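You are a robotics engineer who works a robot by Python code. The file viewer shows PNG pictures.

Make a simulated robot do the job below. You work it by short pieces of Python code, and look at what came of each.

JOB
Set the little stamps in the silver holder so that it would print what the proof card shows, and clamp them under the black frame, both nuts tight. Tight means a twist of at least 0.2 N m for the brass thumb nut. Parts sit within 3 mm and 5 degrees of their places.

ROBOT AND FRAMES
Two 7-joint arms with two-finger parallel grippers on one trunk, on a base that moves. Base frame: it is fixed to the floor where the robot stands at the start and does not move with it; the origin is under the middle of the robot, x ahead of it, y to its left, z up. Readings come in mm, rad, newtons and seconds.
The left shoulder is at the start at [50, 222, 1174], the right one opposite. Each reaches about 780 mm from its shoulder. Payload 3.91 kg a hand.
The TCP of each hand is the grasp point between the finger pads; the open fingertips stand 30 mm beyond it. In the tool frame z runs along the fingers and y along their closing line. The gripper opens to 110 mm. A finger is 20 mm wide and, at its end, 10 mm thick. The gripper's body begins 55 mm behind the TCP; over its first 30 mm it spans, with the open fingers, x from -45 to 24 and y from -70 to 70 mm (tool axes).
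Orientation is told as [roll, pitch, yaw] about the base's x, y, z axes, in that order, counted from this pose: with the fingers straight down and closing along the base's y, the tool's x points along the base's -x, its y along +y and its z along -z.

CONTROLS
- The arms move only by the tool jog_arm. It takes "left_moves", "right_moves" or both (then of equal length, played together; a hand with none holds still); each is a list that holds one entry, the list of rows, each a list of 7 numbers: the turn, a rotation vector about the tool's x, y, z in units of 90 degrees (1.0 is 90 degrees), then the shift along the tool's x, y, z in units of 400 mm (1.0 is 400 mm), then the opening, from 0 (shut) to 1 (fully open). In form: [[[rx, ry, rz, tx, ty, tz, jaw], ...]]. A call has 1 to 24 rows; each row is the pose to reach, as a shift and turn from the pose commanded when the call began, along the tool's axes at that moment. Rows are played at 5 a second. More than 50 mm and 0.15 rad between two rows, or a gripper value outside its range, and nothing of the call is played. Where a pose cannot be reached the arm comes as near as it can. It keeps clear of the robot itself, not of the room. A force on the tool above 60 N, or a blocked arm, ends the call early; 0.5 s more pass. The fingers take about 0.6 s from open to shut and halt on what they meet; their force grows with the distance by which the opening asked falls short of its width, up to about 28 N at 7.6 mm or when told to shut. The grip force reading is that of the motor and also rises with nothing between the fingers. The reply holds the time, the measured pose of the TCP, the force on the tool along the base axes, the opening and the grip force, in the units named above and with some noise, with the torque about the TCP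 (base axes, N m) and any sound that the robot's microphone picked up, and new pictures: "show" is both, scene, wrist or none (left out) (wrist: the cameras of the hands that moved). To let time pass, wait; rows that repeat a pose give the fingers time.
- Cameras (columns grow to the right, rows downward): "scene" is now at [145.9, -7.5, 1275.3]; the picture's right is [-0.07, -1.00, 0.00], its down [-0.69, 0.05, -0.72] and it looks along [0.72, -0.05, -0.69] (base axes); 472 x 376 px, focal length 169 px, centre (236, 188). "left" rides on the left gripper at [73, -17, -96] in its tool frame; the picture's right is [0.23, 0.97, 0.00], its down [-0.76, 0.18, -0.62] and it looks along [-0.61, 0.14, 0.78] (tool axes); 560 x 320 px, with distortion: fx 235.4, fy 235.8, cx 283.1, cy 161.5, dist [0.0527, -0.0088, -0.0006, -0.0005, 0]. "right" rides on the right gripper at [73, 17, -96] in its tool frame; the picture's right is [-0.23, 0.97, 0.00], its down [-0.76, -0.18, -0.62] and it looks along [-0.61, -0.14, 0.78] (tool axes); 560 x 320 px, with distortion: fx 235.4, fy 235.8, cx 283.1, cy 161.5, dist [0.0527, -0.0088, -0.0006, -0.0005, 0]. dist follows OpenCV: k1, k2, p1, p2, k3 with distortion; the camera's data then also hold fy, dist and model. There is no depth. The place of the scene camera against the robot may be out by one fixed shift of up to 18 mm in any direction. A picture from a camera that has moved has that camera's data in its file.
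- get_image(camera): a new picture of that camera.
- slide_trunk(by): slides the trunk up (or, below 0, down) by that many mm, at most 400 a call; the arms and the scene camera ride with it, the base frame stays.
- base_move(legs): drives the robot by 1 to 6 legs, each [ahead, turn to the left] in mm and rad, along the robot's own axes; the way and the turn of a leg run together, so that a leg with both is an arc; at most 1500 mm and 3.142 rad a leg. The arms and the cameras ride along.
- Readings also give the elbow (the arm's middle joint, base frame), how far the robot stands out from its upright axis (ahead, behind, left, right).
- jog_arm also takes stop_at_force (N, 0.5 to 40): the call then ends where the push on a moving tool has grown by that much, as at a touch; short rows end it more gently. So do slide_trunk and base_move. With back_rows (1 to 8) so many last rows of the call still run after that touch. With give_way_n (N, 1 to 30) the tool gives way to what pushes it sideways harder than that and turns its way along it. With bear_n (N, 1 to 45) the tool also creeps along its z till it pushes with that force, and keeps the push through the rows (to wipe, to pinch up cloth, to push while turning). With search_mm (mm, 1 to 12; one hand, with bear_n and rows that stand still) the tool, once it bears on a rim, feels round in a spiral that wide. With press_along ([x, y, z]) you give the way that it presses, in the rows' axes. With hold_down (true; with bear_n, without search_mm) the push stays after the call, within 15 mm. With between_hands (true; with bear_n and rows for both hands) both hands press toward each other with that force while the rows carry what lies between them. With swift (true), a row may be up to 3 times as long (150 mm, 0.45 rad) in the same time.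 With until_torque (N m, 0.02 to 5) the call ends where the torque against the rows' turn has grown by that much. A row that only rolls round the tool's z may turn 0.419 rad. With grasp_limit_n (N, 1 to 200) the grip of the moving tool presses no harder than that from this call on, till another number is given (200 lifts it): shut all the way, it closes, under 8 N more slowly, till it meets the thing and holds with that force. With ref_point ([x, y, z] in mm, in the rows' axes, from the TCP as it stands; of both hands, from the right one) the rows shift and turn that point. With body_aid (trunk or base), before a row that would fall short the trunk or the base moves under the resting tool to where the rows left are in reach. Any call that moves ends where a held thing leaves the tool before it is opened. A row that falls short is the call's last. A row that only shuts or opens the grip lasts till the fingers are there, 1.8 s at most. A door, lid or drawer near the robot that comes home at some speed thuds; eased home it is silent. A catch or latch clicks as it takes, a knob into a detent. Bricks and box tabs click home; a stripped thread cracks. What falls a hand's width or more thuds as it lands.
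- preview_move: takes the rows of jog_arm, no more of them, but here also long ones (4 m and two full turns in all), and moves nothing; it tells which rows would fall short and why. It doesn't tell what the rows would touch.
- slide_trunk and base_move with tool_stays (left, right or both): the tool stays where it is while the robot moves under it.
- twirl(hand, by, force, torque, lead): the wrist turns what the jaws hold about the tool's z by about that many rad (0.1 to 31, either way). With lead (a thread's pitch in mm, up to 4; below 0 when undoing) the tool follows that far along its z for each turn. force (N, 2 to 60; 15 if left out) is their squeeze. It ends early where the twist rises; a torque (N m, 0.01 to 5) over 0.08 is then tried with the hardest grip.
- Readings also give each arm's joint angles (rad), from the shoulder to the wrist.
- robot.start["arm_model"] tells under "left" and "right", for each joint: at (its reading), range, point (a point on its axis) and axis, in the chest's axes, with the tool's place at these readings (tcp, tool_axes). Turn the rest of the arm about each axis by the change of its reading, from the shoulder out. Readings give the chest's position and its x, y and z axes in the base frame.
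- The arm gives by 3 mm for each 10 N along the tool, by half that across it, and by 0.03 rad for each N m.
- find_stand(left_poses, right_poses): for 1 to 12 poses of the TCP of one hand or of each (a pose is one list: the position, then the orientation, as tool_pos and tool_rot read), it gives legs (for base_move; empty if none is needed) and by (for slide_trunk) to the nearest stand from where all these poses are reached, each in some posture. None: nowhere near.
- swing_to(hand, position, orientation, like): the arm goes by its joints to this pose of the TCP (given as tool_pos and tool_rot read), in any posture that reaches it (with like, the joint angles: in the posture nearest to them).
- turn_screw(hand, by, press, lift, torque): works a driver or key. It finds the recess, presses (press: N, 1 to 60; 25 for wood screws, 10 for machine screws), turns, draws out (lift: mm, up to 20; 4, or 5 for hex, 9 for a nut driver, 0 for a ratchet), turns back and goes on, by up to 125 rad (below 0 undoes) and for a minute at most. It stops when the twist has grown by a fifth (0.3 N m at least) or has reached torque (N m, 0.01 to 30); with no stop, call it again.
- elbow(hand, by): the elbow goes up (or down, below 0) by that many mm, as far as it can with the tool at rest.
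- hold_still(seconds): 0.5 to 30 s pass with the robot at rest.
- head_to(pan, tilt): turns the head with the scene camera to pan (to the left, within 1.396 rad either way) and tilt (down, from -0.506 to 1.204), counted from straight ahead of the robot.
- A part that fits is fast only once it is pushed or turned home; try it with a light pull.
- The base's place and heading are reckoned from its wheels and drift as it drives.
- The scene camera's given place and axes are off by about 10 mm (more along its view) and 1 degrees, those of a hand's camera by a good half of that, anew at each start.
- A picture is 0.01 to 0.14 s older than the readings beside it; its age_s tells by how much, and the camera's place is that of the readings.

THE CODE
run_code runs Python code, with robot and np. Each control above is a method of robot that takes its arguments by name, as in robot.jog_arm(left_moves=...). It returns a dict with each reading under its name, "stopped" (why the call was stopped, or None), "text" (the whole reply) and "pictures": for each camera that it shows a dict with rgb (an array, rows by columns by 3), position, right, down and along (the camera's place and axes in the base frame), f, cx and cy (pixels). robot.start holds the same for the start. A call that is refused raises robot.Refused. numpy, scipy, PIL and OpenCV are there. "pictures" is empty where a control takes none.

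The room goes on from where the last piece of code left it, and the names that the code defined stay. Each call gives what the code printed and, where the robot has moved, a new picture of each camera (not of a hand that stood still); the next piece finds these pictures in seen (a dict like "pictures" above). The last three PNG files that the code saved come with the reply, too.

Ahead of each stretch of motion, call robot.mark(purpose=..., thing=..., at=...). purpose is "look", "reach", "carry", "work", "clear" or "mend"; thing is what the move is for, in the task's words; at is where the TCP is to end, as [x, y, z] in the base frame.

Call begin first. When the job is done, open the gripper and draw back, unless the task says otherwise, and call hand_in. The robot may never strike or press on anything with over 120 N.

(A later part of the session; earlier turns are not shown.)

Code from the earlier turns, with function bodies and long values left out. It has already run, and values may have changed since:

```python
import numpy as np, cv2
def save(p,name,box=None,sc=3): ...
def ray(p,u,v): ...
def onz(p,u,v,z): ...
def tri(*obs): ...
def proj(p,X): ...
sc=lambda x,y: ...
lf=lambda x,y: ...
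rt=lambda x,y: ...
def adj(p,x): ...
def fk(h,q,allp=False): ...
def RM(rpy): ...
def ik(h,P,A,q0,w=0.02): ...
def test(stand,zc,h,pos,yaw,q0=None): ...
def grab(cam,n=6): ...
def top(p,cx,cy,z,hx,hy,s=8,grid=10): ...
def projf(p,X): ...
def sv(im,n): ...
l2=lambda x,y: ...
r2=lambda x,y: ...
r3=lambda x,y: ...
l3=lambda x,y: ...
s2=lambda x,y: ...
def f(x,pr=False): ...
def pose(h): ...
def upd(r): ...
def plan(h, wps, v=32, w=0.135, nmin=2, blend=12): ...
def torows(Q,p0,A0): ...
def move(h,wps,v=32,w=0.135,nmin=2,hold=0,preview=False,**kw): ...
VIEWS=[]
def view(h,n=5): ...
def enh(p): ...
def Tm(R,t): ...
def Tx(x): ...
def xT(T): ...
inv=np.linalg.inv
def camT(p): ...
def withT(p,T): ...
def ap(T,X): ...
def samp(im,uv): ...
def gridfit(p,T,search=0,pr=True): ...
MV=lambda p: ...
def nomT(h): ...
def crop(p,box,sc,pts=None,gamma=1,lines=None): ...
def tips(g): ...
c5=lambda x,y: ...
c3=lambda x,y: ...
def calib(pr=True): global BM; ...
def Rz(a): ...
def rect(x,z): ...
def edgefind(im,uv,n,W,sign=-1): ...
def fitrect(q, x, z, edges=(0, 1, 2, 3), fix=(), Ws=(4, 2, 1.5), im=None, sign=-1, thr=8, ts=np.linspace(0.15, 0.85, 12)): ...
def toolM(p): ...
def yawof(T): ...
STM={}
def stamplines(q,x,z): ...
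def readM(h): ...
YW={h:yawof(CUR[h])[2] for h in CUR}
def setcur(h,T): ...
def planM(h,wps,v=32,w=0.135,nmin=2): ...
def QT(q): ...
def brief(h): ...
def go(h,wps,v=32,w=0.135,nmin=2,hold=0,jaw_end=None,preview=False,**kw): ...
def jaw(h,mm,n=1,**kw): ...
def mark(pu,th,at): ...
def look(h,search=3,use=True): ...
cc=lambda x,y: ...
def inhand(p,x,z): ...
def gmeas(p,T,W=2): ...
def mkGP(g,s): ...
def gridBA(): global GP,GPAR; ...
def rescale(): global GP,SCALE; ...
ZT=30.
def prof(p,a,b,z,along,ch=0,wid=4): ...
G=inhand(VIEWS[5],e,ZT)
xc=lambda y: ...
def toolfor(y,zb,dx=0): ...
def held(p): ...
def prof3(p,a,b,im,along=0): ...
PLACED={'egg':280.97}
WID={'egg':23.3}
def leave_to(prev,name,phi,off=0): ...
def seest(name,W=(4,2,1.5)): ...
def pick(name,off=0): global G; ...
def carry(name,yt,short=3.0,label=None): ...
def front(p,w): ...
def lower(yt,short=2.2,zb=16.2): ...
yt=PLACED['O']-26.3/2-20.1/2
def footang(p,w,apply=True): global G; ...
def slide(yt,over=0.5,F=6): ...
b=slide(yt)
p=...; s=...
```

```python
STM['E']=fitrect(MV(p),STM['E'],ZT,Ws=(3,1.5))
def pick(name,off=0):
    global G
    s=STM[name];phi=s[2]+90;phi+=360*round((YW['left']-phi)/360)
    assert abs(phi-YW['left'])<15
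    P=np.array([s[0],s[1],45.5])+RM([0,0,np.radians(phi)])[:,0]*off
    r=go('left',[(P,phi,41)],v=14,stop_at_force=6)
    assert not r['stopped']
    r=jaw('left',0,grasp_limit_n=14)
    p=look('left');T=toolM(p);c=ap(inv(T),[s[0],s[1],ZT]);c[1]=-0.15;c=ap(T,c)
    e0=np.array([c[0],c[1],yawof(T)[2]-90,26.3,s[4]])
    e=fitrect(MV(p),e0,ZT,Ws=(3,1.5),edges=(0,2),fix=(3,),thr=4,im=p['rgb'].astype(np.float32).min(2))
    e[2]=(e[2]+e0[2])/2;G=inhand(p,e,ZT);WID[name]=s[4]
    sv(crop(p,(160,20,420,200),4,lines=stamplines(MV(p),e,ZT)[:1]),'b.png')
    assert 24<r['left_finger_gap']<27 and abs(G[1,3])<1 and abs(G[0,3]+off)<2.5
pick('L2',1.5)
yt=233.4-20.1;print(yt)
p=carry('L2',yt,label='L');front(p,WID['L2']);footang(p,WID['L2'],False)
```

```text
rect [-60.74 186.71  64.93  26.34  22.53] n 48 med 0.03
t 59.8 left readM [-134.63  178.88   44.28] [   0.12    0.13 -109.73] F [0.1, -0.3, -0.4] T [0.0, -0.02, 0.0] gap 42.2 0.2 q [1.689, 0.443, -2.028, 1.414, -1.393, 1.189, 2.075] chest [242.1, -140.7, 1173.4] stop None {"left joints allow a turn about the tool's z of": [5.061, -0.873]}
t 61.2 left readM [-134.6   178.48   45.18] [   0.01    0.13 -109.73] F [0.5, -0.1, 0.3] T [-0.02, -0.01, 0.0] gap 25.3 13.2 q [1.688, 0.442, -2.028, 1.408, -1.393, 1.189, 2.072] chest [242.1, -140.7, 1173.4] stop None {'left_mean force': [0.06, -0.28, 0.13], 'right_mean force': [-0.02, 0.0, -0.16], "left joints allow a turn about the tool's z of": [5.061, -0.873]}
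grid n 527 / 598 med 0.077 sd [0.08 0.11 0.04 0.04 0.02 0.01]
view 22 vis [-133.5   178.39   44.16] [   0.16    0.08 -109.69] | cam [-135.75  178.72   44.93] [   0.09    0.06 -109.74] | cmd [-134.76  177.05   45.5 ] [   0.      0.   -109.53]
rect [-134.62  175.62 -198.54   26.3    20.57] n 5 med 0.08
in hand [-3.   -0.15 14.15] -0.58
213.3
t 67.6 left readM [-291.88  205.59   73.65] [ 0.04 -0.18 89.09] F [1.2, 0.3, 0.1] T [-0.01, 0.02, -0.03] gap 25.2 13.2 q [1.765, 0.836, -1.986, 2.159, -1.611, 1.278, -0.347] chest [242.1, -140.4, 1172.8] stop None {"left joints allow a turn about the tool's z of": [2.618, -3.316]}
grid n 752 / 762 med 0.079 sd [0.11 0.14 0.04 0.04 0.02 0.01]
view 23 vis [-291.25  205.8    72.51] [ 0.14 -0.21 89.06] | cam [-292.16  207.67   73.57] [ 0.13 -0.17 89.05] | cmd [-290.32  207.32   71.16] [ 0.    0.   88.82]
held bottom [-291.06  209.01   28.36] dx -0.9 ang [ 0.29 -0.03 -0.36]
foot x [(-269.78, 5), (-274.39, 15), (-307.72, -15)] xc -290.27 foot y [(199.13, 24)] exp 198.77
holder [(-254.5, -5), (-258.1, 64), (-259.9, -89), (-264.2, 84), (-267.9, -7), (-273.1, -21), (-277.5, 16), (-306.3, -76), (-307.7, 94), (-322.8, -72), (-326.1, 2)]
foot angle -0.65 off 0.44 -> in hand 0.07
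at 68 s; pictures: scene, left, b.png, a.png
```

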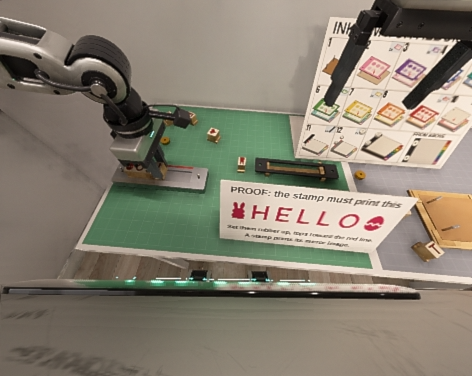

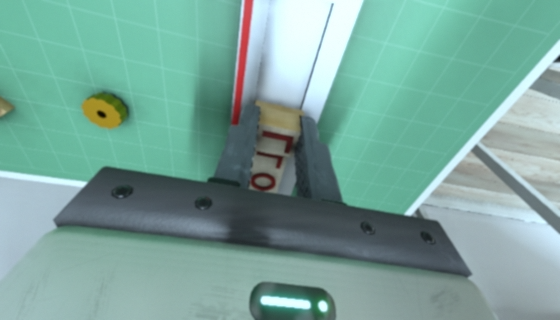

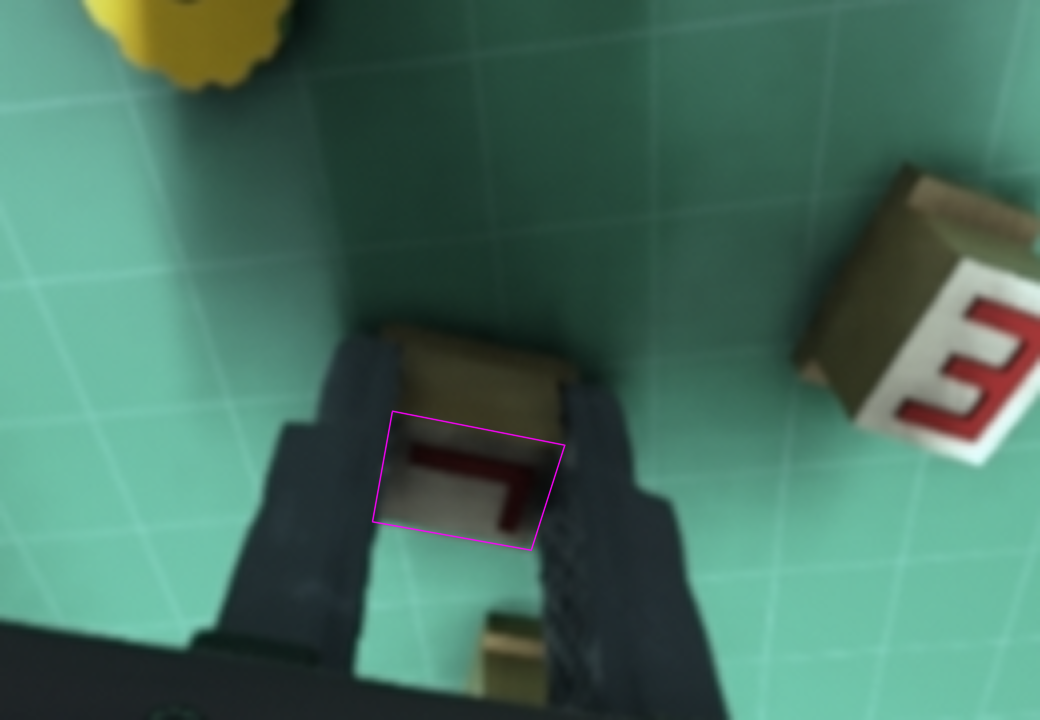

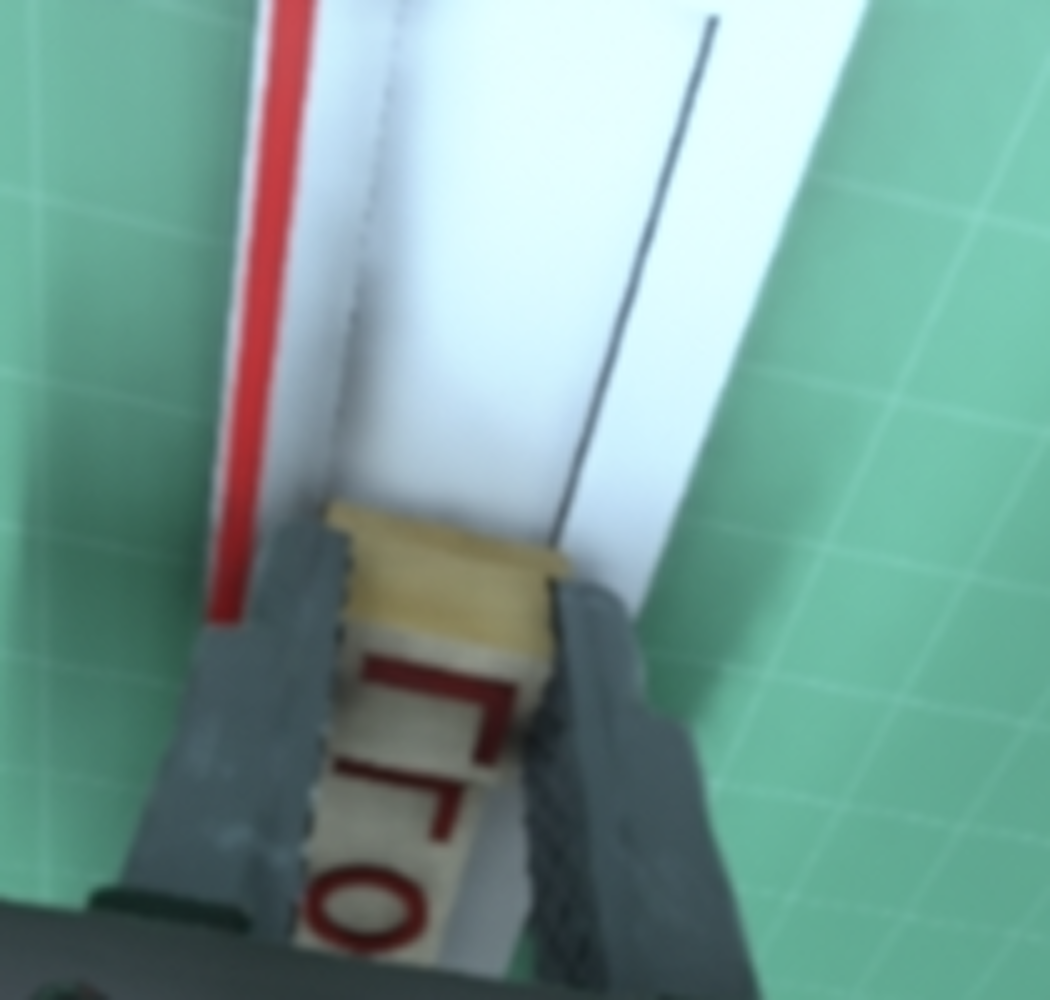

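```python
print('pocket end',onz(MV(p),190+714/5-.4,16/5-.4,23))
cur=np.degrees(np.arctan2(G[0,0],-G[1,0]));G=G@Tm(Rz(cur),[0,0,0])
b=lower(yt)
if b[2]<18:
    b=slide(yt);front(VIEWS[-1],WID['L2'])
    if abs(b[1]-yt)<1 and b[2]<17.5:
        PLACED['L2']=b[1];s=STM['E']
        t=go('left',[([s[0],s[1],100],s[2]+90,46),([s[0],s[1],45],s[2]+90,46)],preview=True)
        assert 'every row' in t
        leave_to('L','E',s[2]+90)
        p=seest('E')
```

```text
pocket end [-307.58  137.02   23.  ]
t 69.5 left readM [-290.05  208.03   60.25] [ 0.04  0.22 89.15] F [-1.4, 1.3, 3.0] T [0.07, 0.0, 0.02] gap 25.2 13.1 q [1.735, 0.84, -1.998, 2.147, -1.642, 1.253, -0.356] chest [241.9, -140.4, 1172.8] stop None {"left joints allow a turn about the tool's z of": [2.618, -3.316]}
grid n 695 / 702 med 0.079 sd [0.1  0.13 0.04 0.04 0.02 0.01]
view 24 vis [-289.89  207.68   60.26] [ 0.16  0.23 89.14] | cam [-289.57  207.06   60.01] [ 0.13  0.19 89.06] | cmd [-290.28  208.12   60.36] [ 0.   0.  89.4]
held bottom [-289.73  210.55   16.09] dx 0.41 ang [-0.15  0.   -0.86]
t 70.8 left readM [-290.77  210.99   60.35] [-0.07 -0.07 89.43] F [-0.4, -2.7, -1.4] T [-0.11, -0.02, -0.03] gap 25.2 13.3 q [1.737, 0.848, -2.0, 2.15, -1.646, 1.257, -0.353] chest [242.1, -140.5, 1172.7] stop None {"left joints allow a turn about the tool's z of": [2.618, -3.316]}
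grid n 689 / 691 med 0.084 sd [0.11 0.13 0.04 0.04 0.02 0.01]
view 25 vis [-290.15  210.55   60.26] [ 0.02  0.04 89.54] | cam [-289.52  210.51   60.04] [-0.1   0.05 89.53] | cmd [-290.26  210.82   60.46] [ 0.   0.  89.4]
held bottom [-289.9   213.56   16.11] dx 0.21 ang [ 0.05 -0.14 -0.46]
foot x [(-273.15, 7), (-308.39, -19)] xc -290.22 foot y [(204.26, 26)] exp 203.33
holder [(-255.2, -5), (-258.1, 63), (-259.7, -90), (-264.1, 85), (-268.2, -10), (-273.0, -5), (-277.1, 14), (-306.2, -88), (-307.5, 109), (-322.7, -72), (-325.8, 3)]
13 every row is in reach
t 71.3 left readM [-290.8   211.29   60.25] [-0.07 -0.07 89.55] F [0.3, 0.6, 0.3] T [-0.03, -0.02, 0.02] gap 40.4 0.0 q [1.737, 0.85, -2.0, 2.15, -1.646, 1.257, -0.353] chest [242.1, -140.4, 1172.8] stop None {'left_mean force': [0.14, -0.78, 0.21], 'right_mean force': [-0.05, -0.07, 0.1], "left joints allow a turn about the tool's z of": [2.618, -3.316]}
t 74.4 left readM [-60.53 188.25  78.7 ] [ -0.25   0.47 154.86] F [-1.7, -0.3, 2.0] T [-0.04, -0.24, -0.03] gap 46.5 0.2 q [1.621, 0.295, -1.876, 0.962, -1.367, 1.354, 0.134] chest [243.7, -141.4, 1173.7] stop None {"left joints allow a turn about the tool's z of": [3.142, -2.967]}
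grid n 877 / 908 med 0.076 sd [0.1  0.11 0.06 0.03 0.02 0.01]
view 26 vis [-60.72 187.3   78.11] [ -0.29   0.46 154.79] | cam [-61.47 188.82  78.04] [ -0.31   0.53 154.87] | cmd [-60.74 186.71  78.  ] [  0.     0.   154.93]
rect [-60.89 186.71  65.65  26.6   22.77] n 25 med 0.08
at 74 s; pictures: scene, left, c.png, a.png
```

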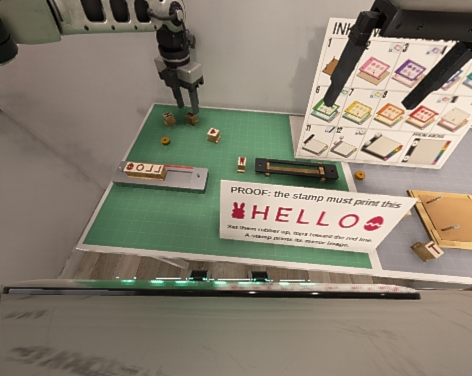

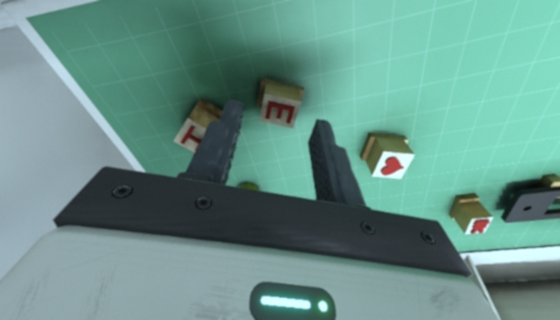

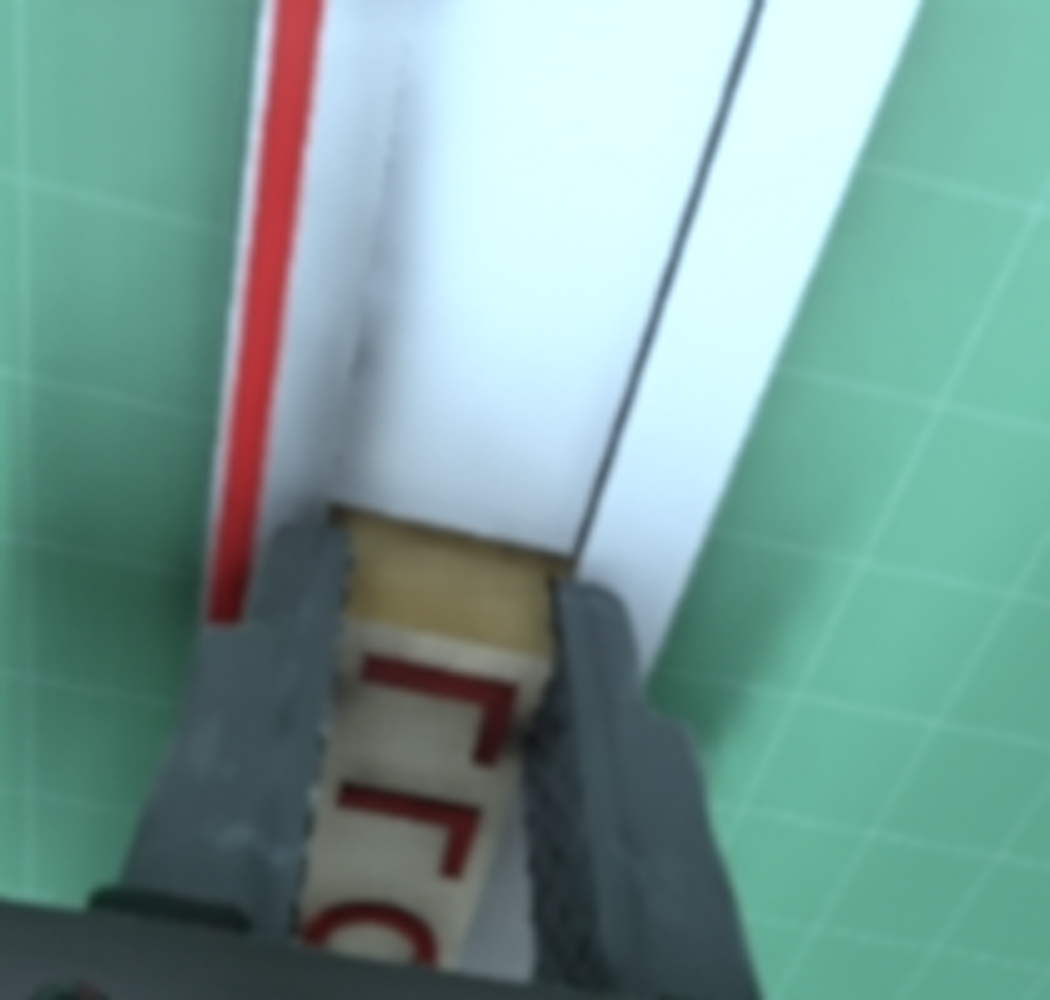

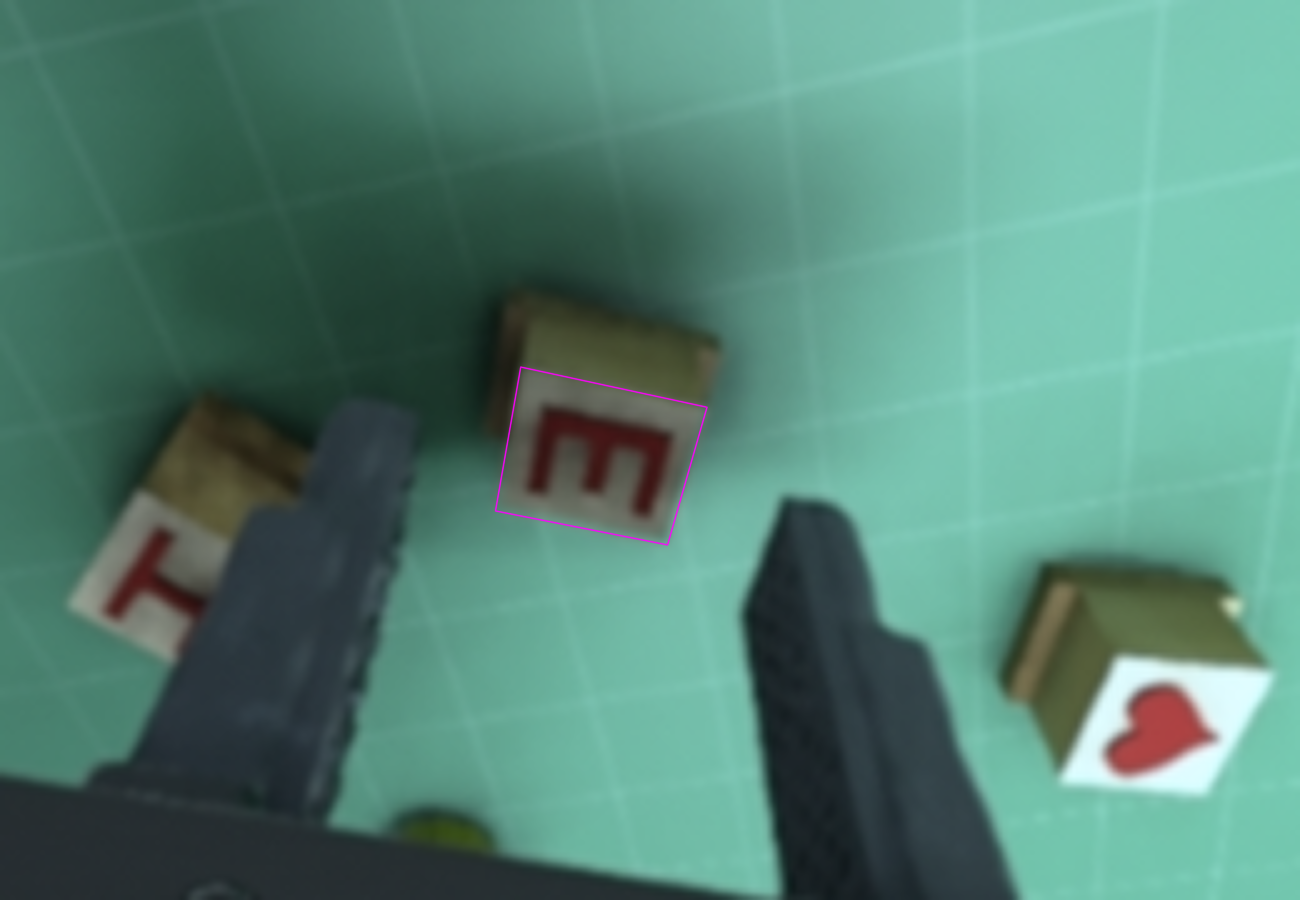

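```python
RP={'left':(0,0),'right':(0,0)}
_planM=planM
def planM(h,wps,v=32,w=0.135,nmin=2):
    wps=[tuple(a[:3])+((a[3] if len(a)>3 else None),(a[4] if len(a)>4 else RP[h])) for a in wps]
    return _planM(h,wps,v,w,nmin)
s=STM['E']=np.array([-60.8,186.7,65.0,26.3,22.5]);phi=s[2]+90
RP['left']=(0,7);A=RM(np.radians([0,7,phi]))
Pg=np.array([s[0],s[1],22])+A[:,0]*1.5-A[:,2]*23.5
mark('reach','E stamp',Pg)
r=go('left',[(Pg-A[:,2]*22,phi,44)],v=5,nmin=4)
p=seest('E')
```

```text
t 75.8 left readM [-63.45 188.43  66.4 ] [ -0.07   6.83 155.26] F [0.7, -1.3, -0.5] T [0.01, 0.01, 0.04] gap 43.4 0.0 q [1.63, 0.387, -1.908, 1.131, -1.41, 1.196, 0.22] chest [242.2, -140.6, 1175.8] stop None {"left joints allow a turn about the tool's z of": [3.142, -2.793]}
grid n 815 / 837 med 0.081 sd [0.1  0.11 0.06 0.03 0.02 0.01]
view 27 vis [-64.26 187.85  66.87] [ -0.02   6.81 155.15] | cam [-64.13 189.21  66.87] [ -0.     6.84 155.2 ] | cmd [-64.48 188.41  67.34] [  0.   7. 155.]
rect [-60.56 186.72  64.84  26.46  22.5 ] n 33 med 0.07
at 76 s; pictures: scene, left, a.png
```

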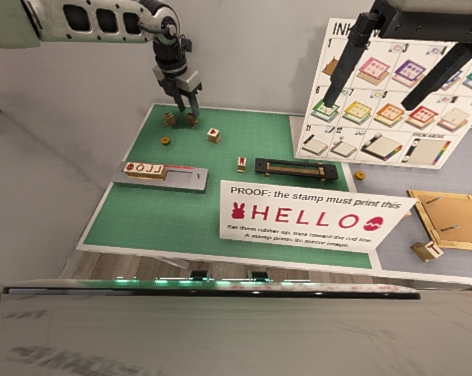

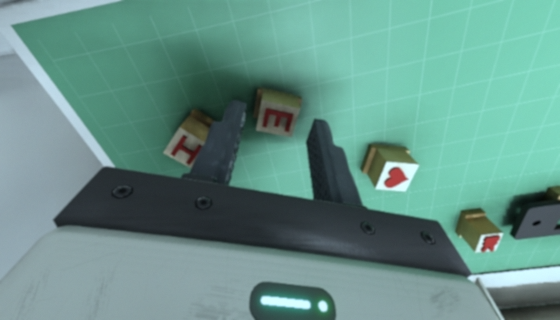

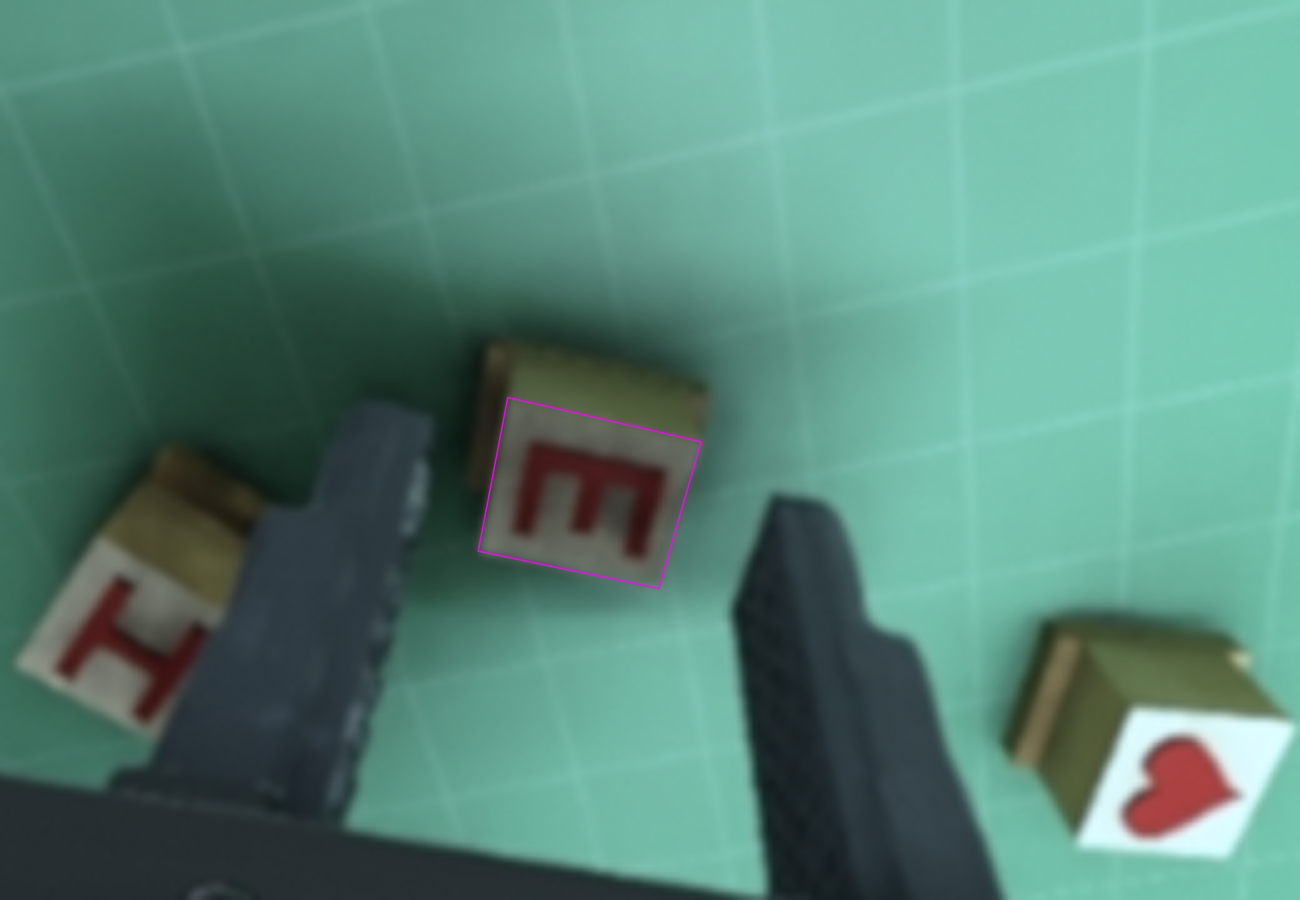

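```python
def pick(name,off=0):
    global G
    s=STM[name];phi=s[2]+90;phi+=360*round((YW['left']-phi)/360)
    assert abs(phi-YW['left'])<15
    A=RM(np.radians([*RP['left'],phi]));P=np.array([s[0],s[1],22])+A[:,0]*off-A[:,2]*23.5
    r=go('left',[(P,phi,41)],v=14,stop_at_force=6)
    assert not r['stopped']
    r=jaw('left',0,grasp_limit_n=14)
    p=look('left');T=toolM(p);c=ap(inv(T),[s[0],s[1],ZT]);c[1]=-0.15;c=ap(T,c)
    e0=np.array([c[0],c[1],yawof(T)[2]-90,26.3,s[4]])
    e=fitrect(MV(p),e0,ZT,Ws=(3,1.5),edges=(0,2),fix=(2,3),thr=3)
    G=inhand(p,e,ZT);WID[name]=s[4]
    sv(crop(p,(160,20,420,200),4,lines=stamplines(MV(p),e,ZT)[:1]),'b.png')
    assert 24<r['left_finger_gap']<27 and abs(G[1,3])<1 and abs(G[0,3]+off)<2.5
pick('E',1.5)
yt=192.7
p=carry('E',yt);front(p,WID['E']);footang(p,WID['E'],False)
```

```text
t 77.1 left readM [-62.41 188.01  46.4 ] [  0.16   6.83 154.75] F [-0.7, -0.7, 0.4] T [-0.02, 0.02, -0.01] gap 40.3 0.0 q [1.588, 0.368, -1.913, 1.091, -1.421, 1.166, 0.197] chest [242.0, -140.5, 1175.9] stop None {"left joints allow a turn about the tool's z of": [3.142, -2.793]}
t 78.0 left readM [-62.4  187.81  46.4 ] [  0.16   6.83 154.63] F [-0.5, 0.5, 0.7] T [-0.02, -0.04, -0.01] gap 25.2 13.4 q [1.587, 0.368, -1.913, 1.091, -1.421, 1.166, 0.197] chest [242.0, -140.6, 1175.9] stop None {'left_mean force': [0.12, 0.29, -0.02], 'right_mean force': [-0.37, -0.11, -0.1], "left joints allow a turn about the tool's z of": [3.142, -2.793]}
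grid n 690 / 701 med 0.07 sd [0.09 0.1  0.05 0.03 0.02 0.01]
view 28 vis [-62.28 186.94  46.59] [  0.05   6.75 154.64] | cam [-62.16 189.24  46.52] [  0.06   6.89 154.71] | cmd [-61.81 187.3   45.51] [  0.     7.   154.84]
rect [-60.25 186.08  64.64  26.3   23.84] n 15 med 0.14
in hand [ 0.23 -0.1  16.73] -0.0
t 81.3 left readM [-290.76  193.44   73.64] [-0.24  7.09 89.66] F [0.0, 0.0, -0.9] T [0.01, -0.01, -0.04] gap 25.2 12.5 q [1.716, 0.885, -1.937, 2.161, -1.592, 1.192, -0.387] chest [242.0, -140.6, 1175.8] stop None {"left joints allow a turn about the tool's z of": [2.618, -3.316]}
grid n 746 / 750 med 0.074 sd [0.1  0.14 0.04 0.04 0.02 0.01]
view 29 vis [-290.    192.53   73.87] [-0.18  7.18 89.63] | cam [-289.2   192.25   74.06] [-0.13  7.21 89.68] | cmd [-290.43  191.9    73.59] [ 0.   7.  89.4]
held bottom [-289.74  189.98   27.31] dx 0.62 ang [-0.43 -0.22 -0.35]
foot x [(-273.13, 8), (-306.46, -18)] xc -290.48 foot y [(175.35, -6), (180.15, 35)] exp 178.73
holder [(-254.5, -4), (-256.8, -4), (-258.2, 74), (-260.0, -100), (-264.3, 102), (-269.0, -3), (-273.2, -12), (-276.4, 10), (-305.5, 3), (-306.6, -77), (-307.8, 77), (-309.0, -5), (-321.6, 2), (-323.0, -65), (-326.4, 3)]
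foot angle -0.12 off 1.14 -> in hand 0.12
at 81 s; pictures: scene, left, b.png, a.png
```

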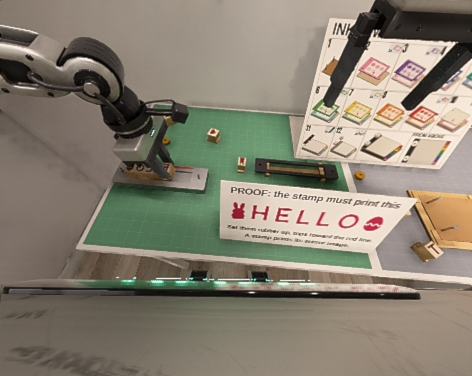

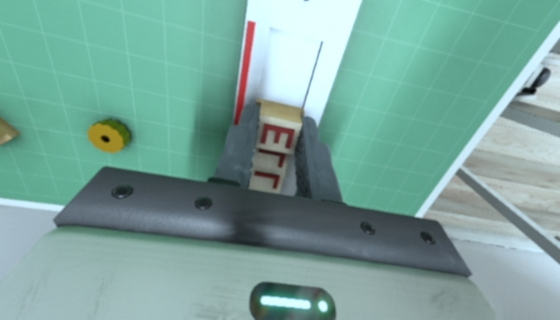

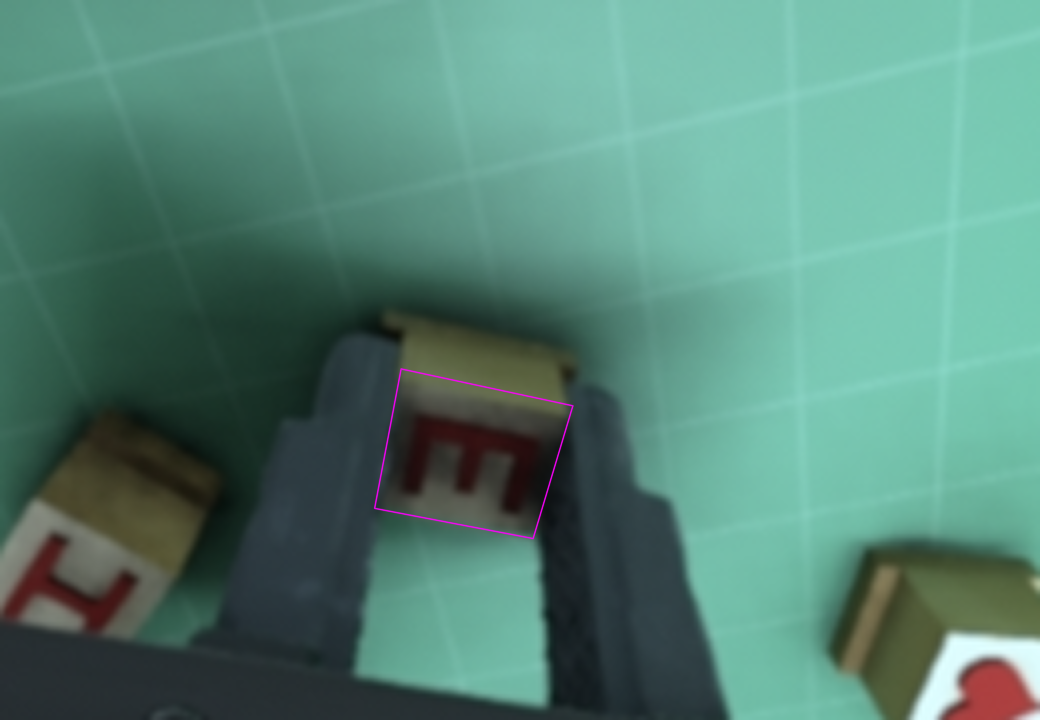

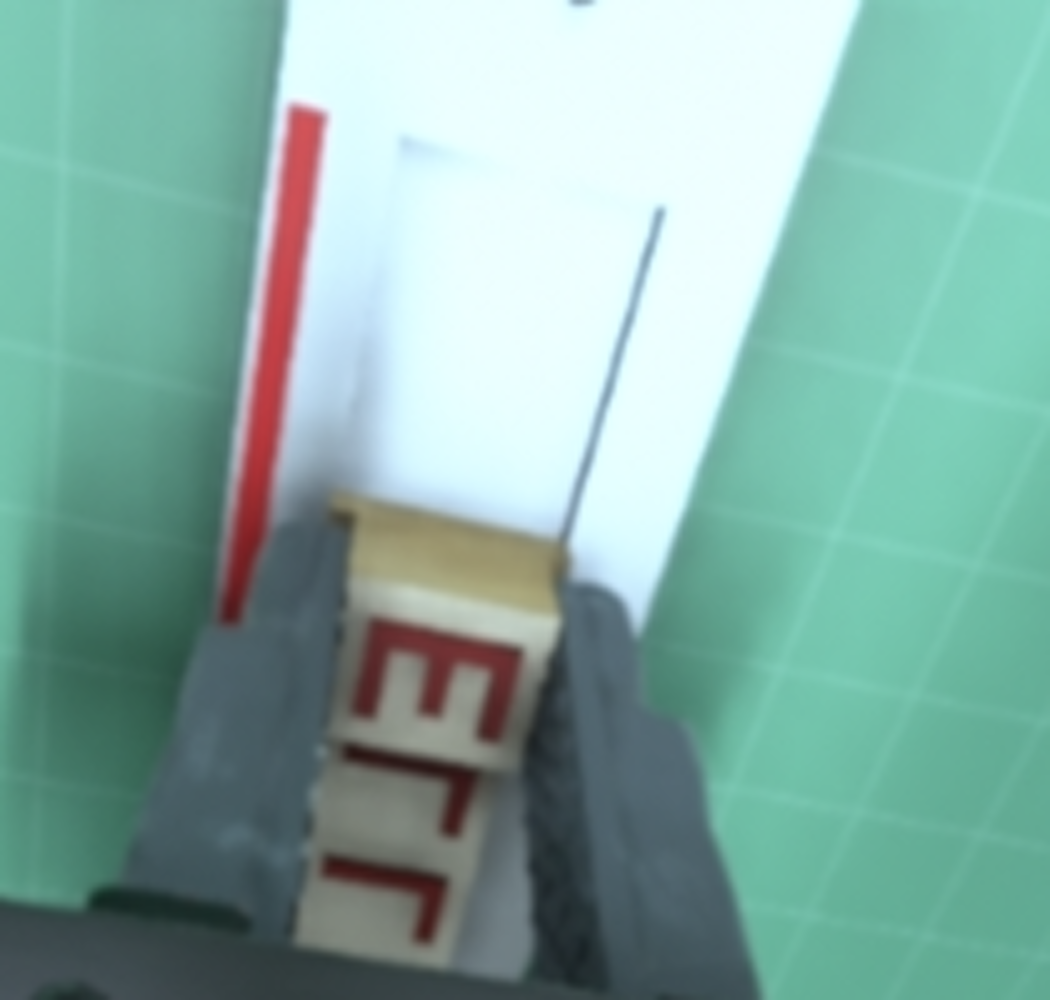

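```python
def refit(p,w):
    global G
    T=toolM(p)@G;q=withT(p,inv(T)@p['M'])
    e=fitrect(q,[0,0,0,26.3,w],0,Ws=(2.5,1.5),edges=(0,2),fix=(0,2,3),thr=4);G=G@Tm(np.eye(3),[0,e[1],0]);return e
refit(p,22.5);held(p)
b=lower(yt)
if b[2]<18:
    b=slide(yt);front(VIEWS[-1],WID['E'])
    if abs(b[1]-yt)<1 and b[2]<17.5:
        PLACED['E']=b[1];s=STM['H'];RP['left']=(0,0)
        t=go('left',[([s[0],s[1],100],s[2]+90,46),([s[0],s[1],45],s[2]+90,46)],preview=True)
        assert 'every row' in t
        leave_to('E','H',s[2]+90)
        p=seest('H')
```

```text
rect [-0.    0.86 -0.   26.3  22.55] n 24 med 0.05
held bottom [-289.74  190.84   27.3 ] dx 0.61 ang [-0.43 -0.22 -0.35]
t 82.9 left readM [-290.63  191.74   63.74] [-0.19  7.26 89.32] F [1.8, -2.2, 2.1] T [-0.07, -0.07, 0.07] gap 25.2 12.4 q [1.723, 0.871, -1.977, 2.155, -1.602, 1.159, -0.386] chest [241.8, -140.8, 1173.3] stop None {"left joints allow a turn about the tool's z of": [2.618, -3.316]}
grid n 714 / 717 med 0.076 sd [0.1  0.13 0.04 0.04 0.02 0.01]
view 30 vis [-290.85  191.2    62.78] [-0.07  7.24 89.3 ] | cam [-291.29  191.6    63.97] [-0.2   7.18 89.35] | cmd [-290.43  191.84   62.79] [ 0.   7.  89.4]
held bottom [-290.69  189.45   16.2 ] dx -0.33 ang [-0.49 -0.11 -0.68]
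t 84.1 left readM [-290.43  194.37   62.55] [-0.19  7.04 89.26] F [-0.3, -2.5, 3.5] T [-0.09, -0.04, -0.02] gap 25.2 12.9 q [1.723, 0.876, -1.977, 2.155, -1.604, 1.162, -0.391] chest [241.8, -141.0, 1173.3] stop None {"left joints allow a turn about the tool's z of": [2.618, -3.316]}
grid n 701 / 707 med 0.078 sd [0.1  0.14 0.04 0.04 0.02 0.01]
view 31 vis [-290.82  193.54   62.73] [-0.07  7.03 89.33] | cam [-291.01  194.04   63.5 ] [ 0.03  7.03 89.34] | cmd [-290.4   194.54   62.89] [ 0.   7.  89.4]
held bottom [-290.65  191.97   16.15] dx -0.31 ang [-0.29 -0.12 -0.65]
foot x [(-274.24, 11), (-308.38, -19)] xc -290.46 foot y [(181.45, 34)] exp 180.72
holder [(-254.9, -6), (-258.3, 71), (-260.0, -103), (-264.4, 104), (-269.6, -6), (-273.1, -12), (-277.1, 13), (-305.4, 3), (-306.6, -92), (-307.8, 96), (-308.9, -5), (-321.7, 2), (-323.0, -71), (-327.5, 3)]
11 every row is in reach
t 84.7 left readM [-290.14  194.49   60.75] [ 0.04  6.58 89.37] F [-0.3, 0.5, -0.5] T [0.0, 0.0, 0.0] gap 40.3 0.1 q [1.723, 0.874, -1.979, 2.152, -1.604, 1.166, -0.391] chest [241.9, -140.8, 1173.3] stop None {'left_mean force': [0.28, -0.94, 1.3], 'right_mean force': [-0.19, -0.05, -0.2], "left joints allow a turn about the tool's z of": [2.618, -3.316]}
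t 87.5 left readM [-68.27 257.96  77.01] [ 0.29  0.21 38.9 ] F [-0.5, 0.8, 1.2] T [-0.03, -0.01, -0.01] gap 46.4 0.0 q [1.607, 0.461, -1.841, 1.023, -1.407, 1.379, -1.984] chest [242.5, -140.7, 1174.8] stop None {"left joints allow a turn about the tool's z of": [1.047, -5.061]}
grid n 340 / 341 med 0.047 sd [0.23 0.3  0.14 0.09 0.05 0.03]
view 32 vis [-69.63 257.11  76.55] [ 0.39  0.1  38.96] | cam [-69.08 257.21  77.64] [ 0.3   0.17 39.01] | cmd [-69.81 256.59  78.  ] [ 0.    0.   39.09]
rect [-69.73 256.29 -50.63  26.65  24.56] n 48 med 0.06
at 88 s; pictures: scene, left, c.png, a.png
```

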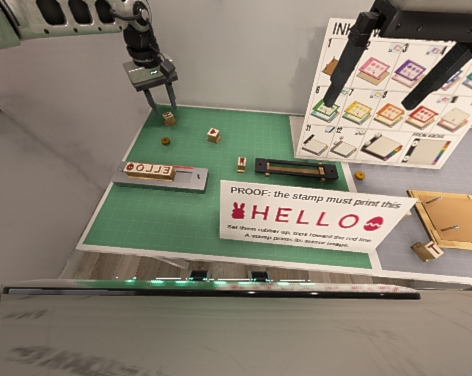

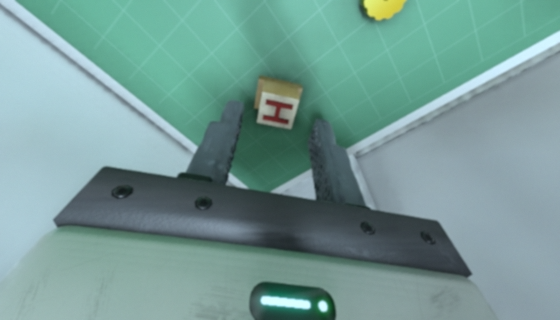

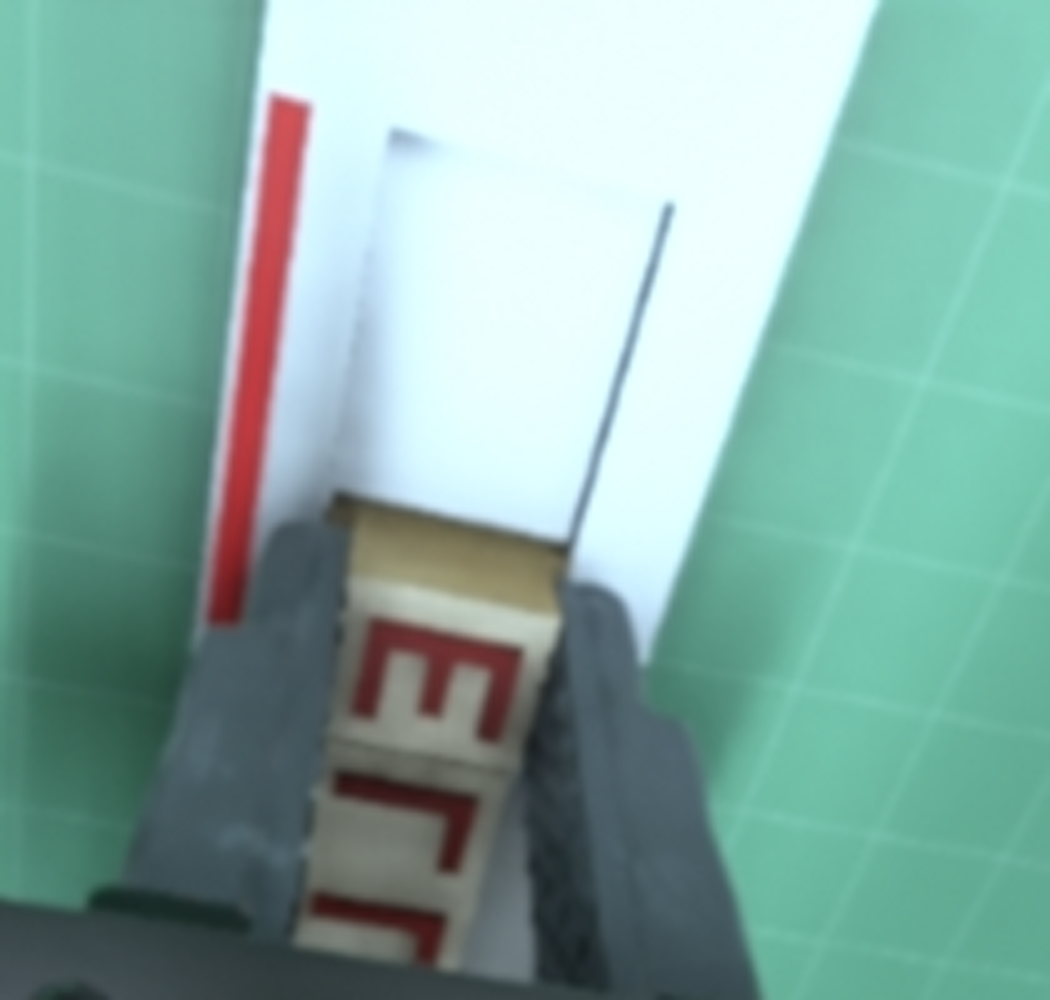

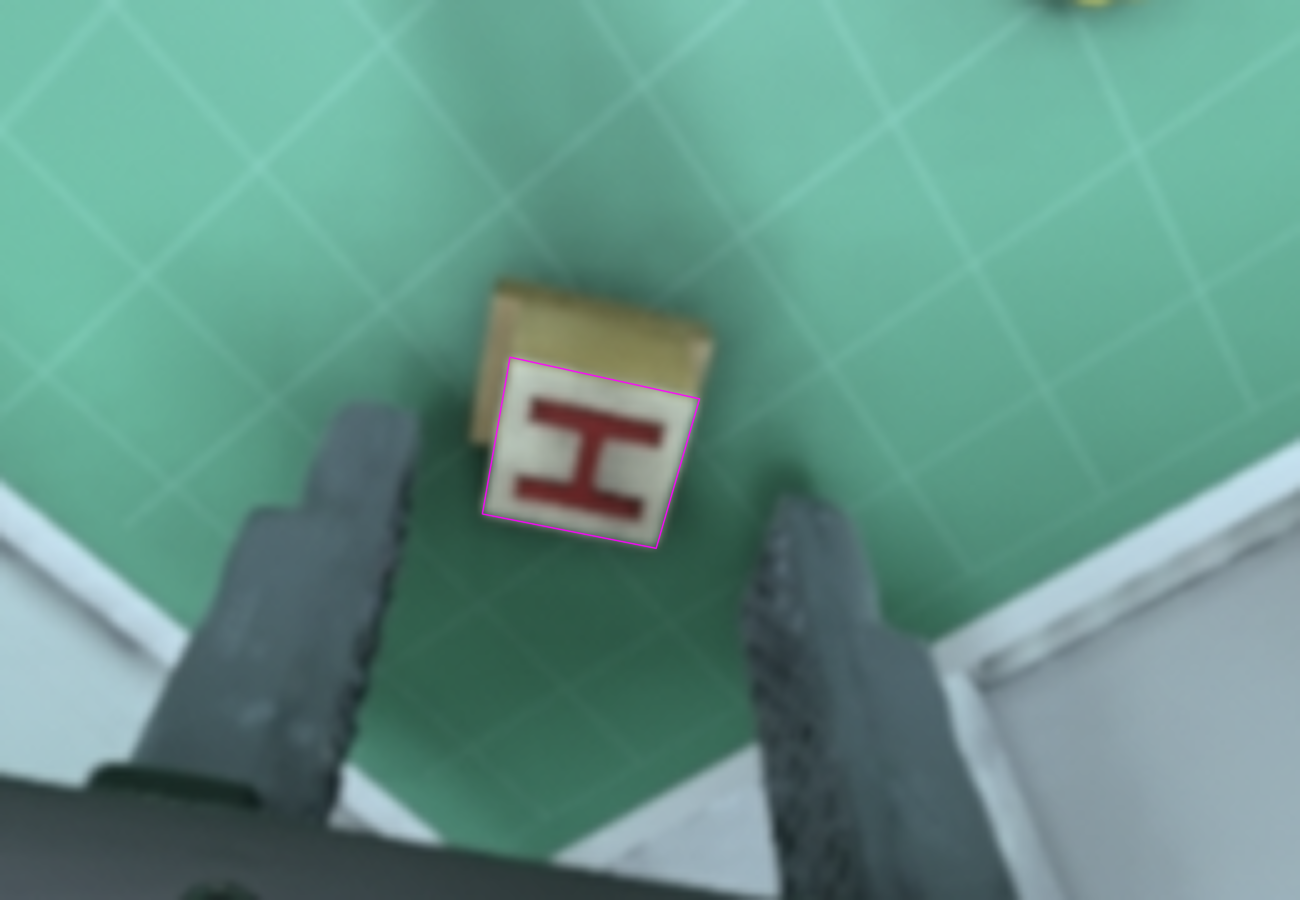

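```python
pick('H',0)
yt=169.1
p=carry('H',yt,short=3.5);refit(p,WID['H']);held(p);front(p,WID['H']);footang(p,WID['H'],False)
```

```text
t 89.3 left readM [-69.5  255.77  46.11] [ 0.   -0.13 39.59] F [-1.2, 0.3, -0.7] T [-0.01, -0.03, 0.02] gap 40.5 0.0 q [1.552, 0.447, -1.852, 1.002, -1.431, 1.318, -1.974] chest [242.5, -140.7, 1174.8] stop None {"left joints allow a turn about the tool's z of": [1.047, -5.061]}
t 90.2 left readM [-69.49 255.67  46.11] [ 0.   -0.13 39.59] F [-0.4, 0.6, -0.5] T [0.03, -0.01, 0.0] gap 25.2 12.5 q [1.552, 0.447, -1.852, 1.004, -1.431, 1.318, -1.974] chest [242.5, -140.7, 1174.8] stop None {'left_mean force': [0.39, 0.18, -0.05], 'right_mean force': [-0.03, 0.06, -0.09], "left joints allow a turn about the tool's z of": [1.047, -5.061]}
grid n 328 / 329 med 0.049 sd [0.14 0.23 0.1  0.09 0.04 0.02]
view 33 vis [-69.29 255.66  45.57] [ 0.08 -0.23 39.6 ] | cam [-69.24 255.78  45.84] [ 0.11 -0.19 39.58] | cmd [-69.73 256.29  45.5 ] [ 0.    0.   39.37]
rect [-69.19 255.58 -50.4   26.3   24.47] n 24 med 0.07
in hand [ 0.04 -0.15 15.57] -0.0
t 93.7 left readM [-290.51  167.28   70.94] [ 0.39  0.1  89.49] F [0.0, 0.8, -0.5] T [0.02, 0.0, 0.01] gap 25.2 12.4 q [1.758, 0.698, -1.983, 2.131, -1.597, 1.25, -0.236] chest [241.6, -141.1, 1175.1] stop None {"left joints allow a turn about the tool's z of": [2.618, -3.142]}
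grid n 791 / 796 med 0.076 sd [0.1  0.12 0.04 0.03 0.02 0.01]
view 34 vis [-291.39  167.16   71.51] [ 0.29  0.08 89.49] | cam [-291.21  167.7    71.53] [ 0.33  0.06 89.51] | cmd [-290.75  165.58   72.57] [ 0.   0.  89.4]
held bottom [-291.43  166.93   25.94] dx -0.83 ang [-0.31  0.21 -0.51]
rect [ 0.    0.05  0.   26.3  24.58] n 24 med 0.05
held bottom [-291.43  166.98   25.94] dx -0.83 ang [-0.31  0.21 -0.51]
foot x [(-274.19, 20), (-307.97, -26)] xc -290.73 foot y [(155.13, 25)] exp 154.7
holder [(-253.7, -4), (-257.1, -3), (-258.5, 63), (-260.3, -82), (-264.7, 78), (-268.1, -8), (-273.5, -10), (-277.0, 14), (-304.1, -4), (-306.7, -78), (-308.1, 98), (-323.2, -71), (-325.8, 3)]
foot angle 0.17 off 0.27 -> in hand -0.17
at 94 s; pictures: scene, left, b.png, a.png
```

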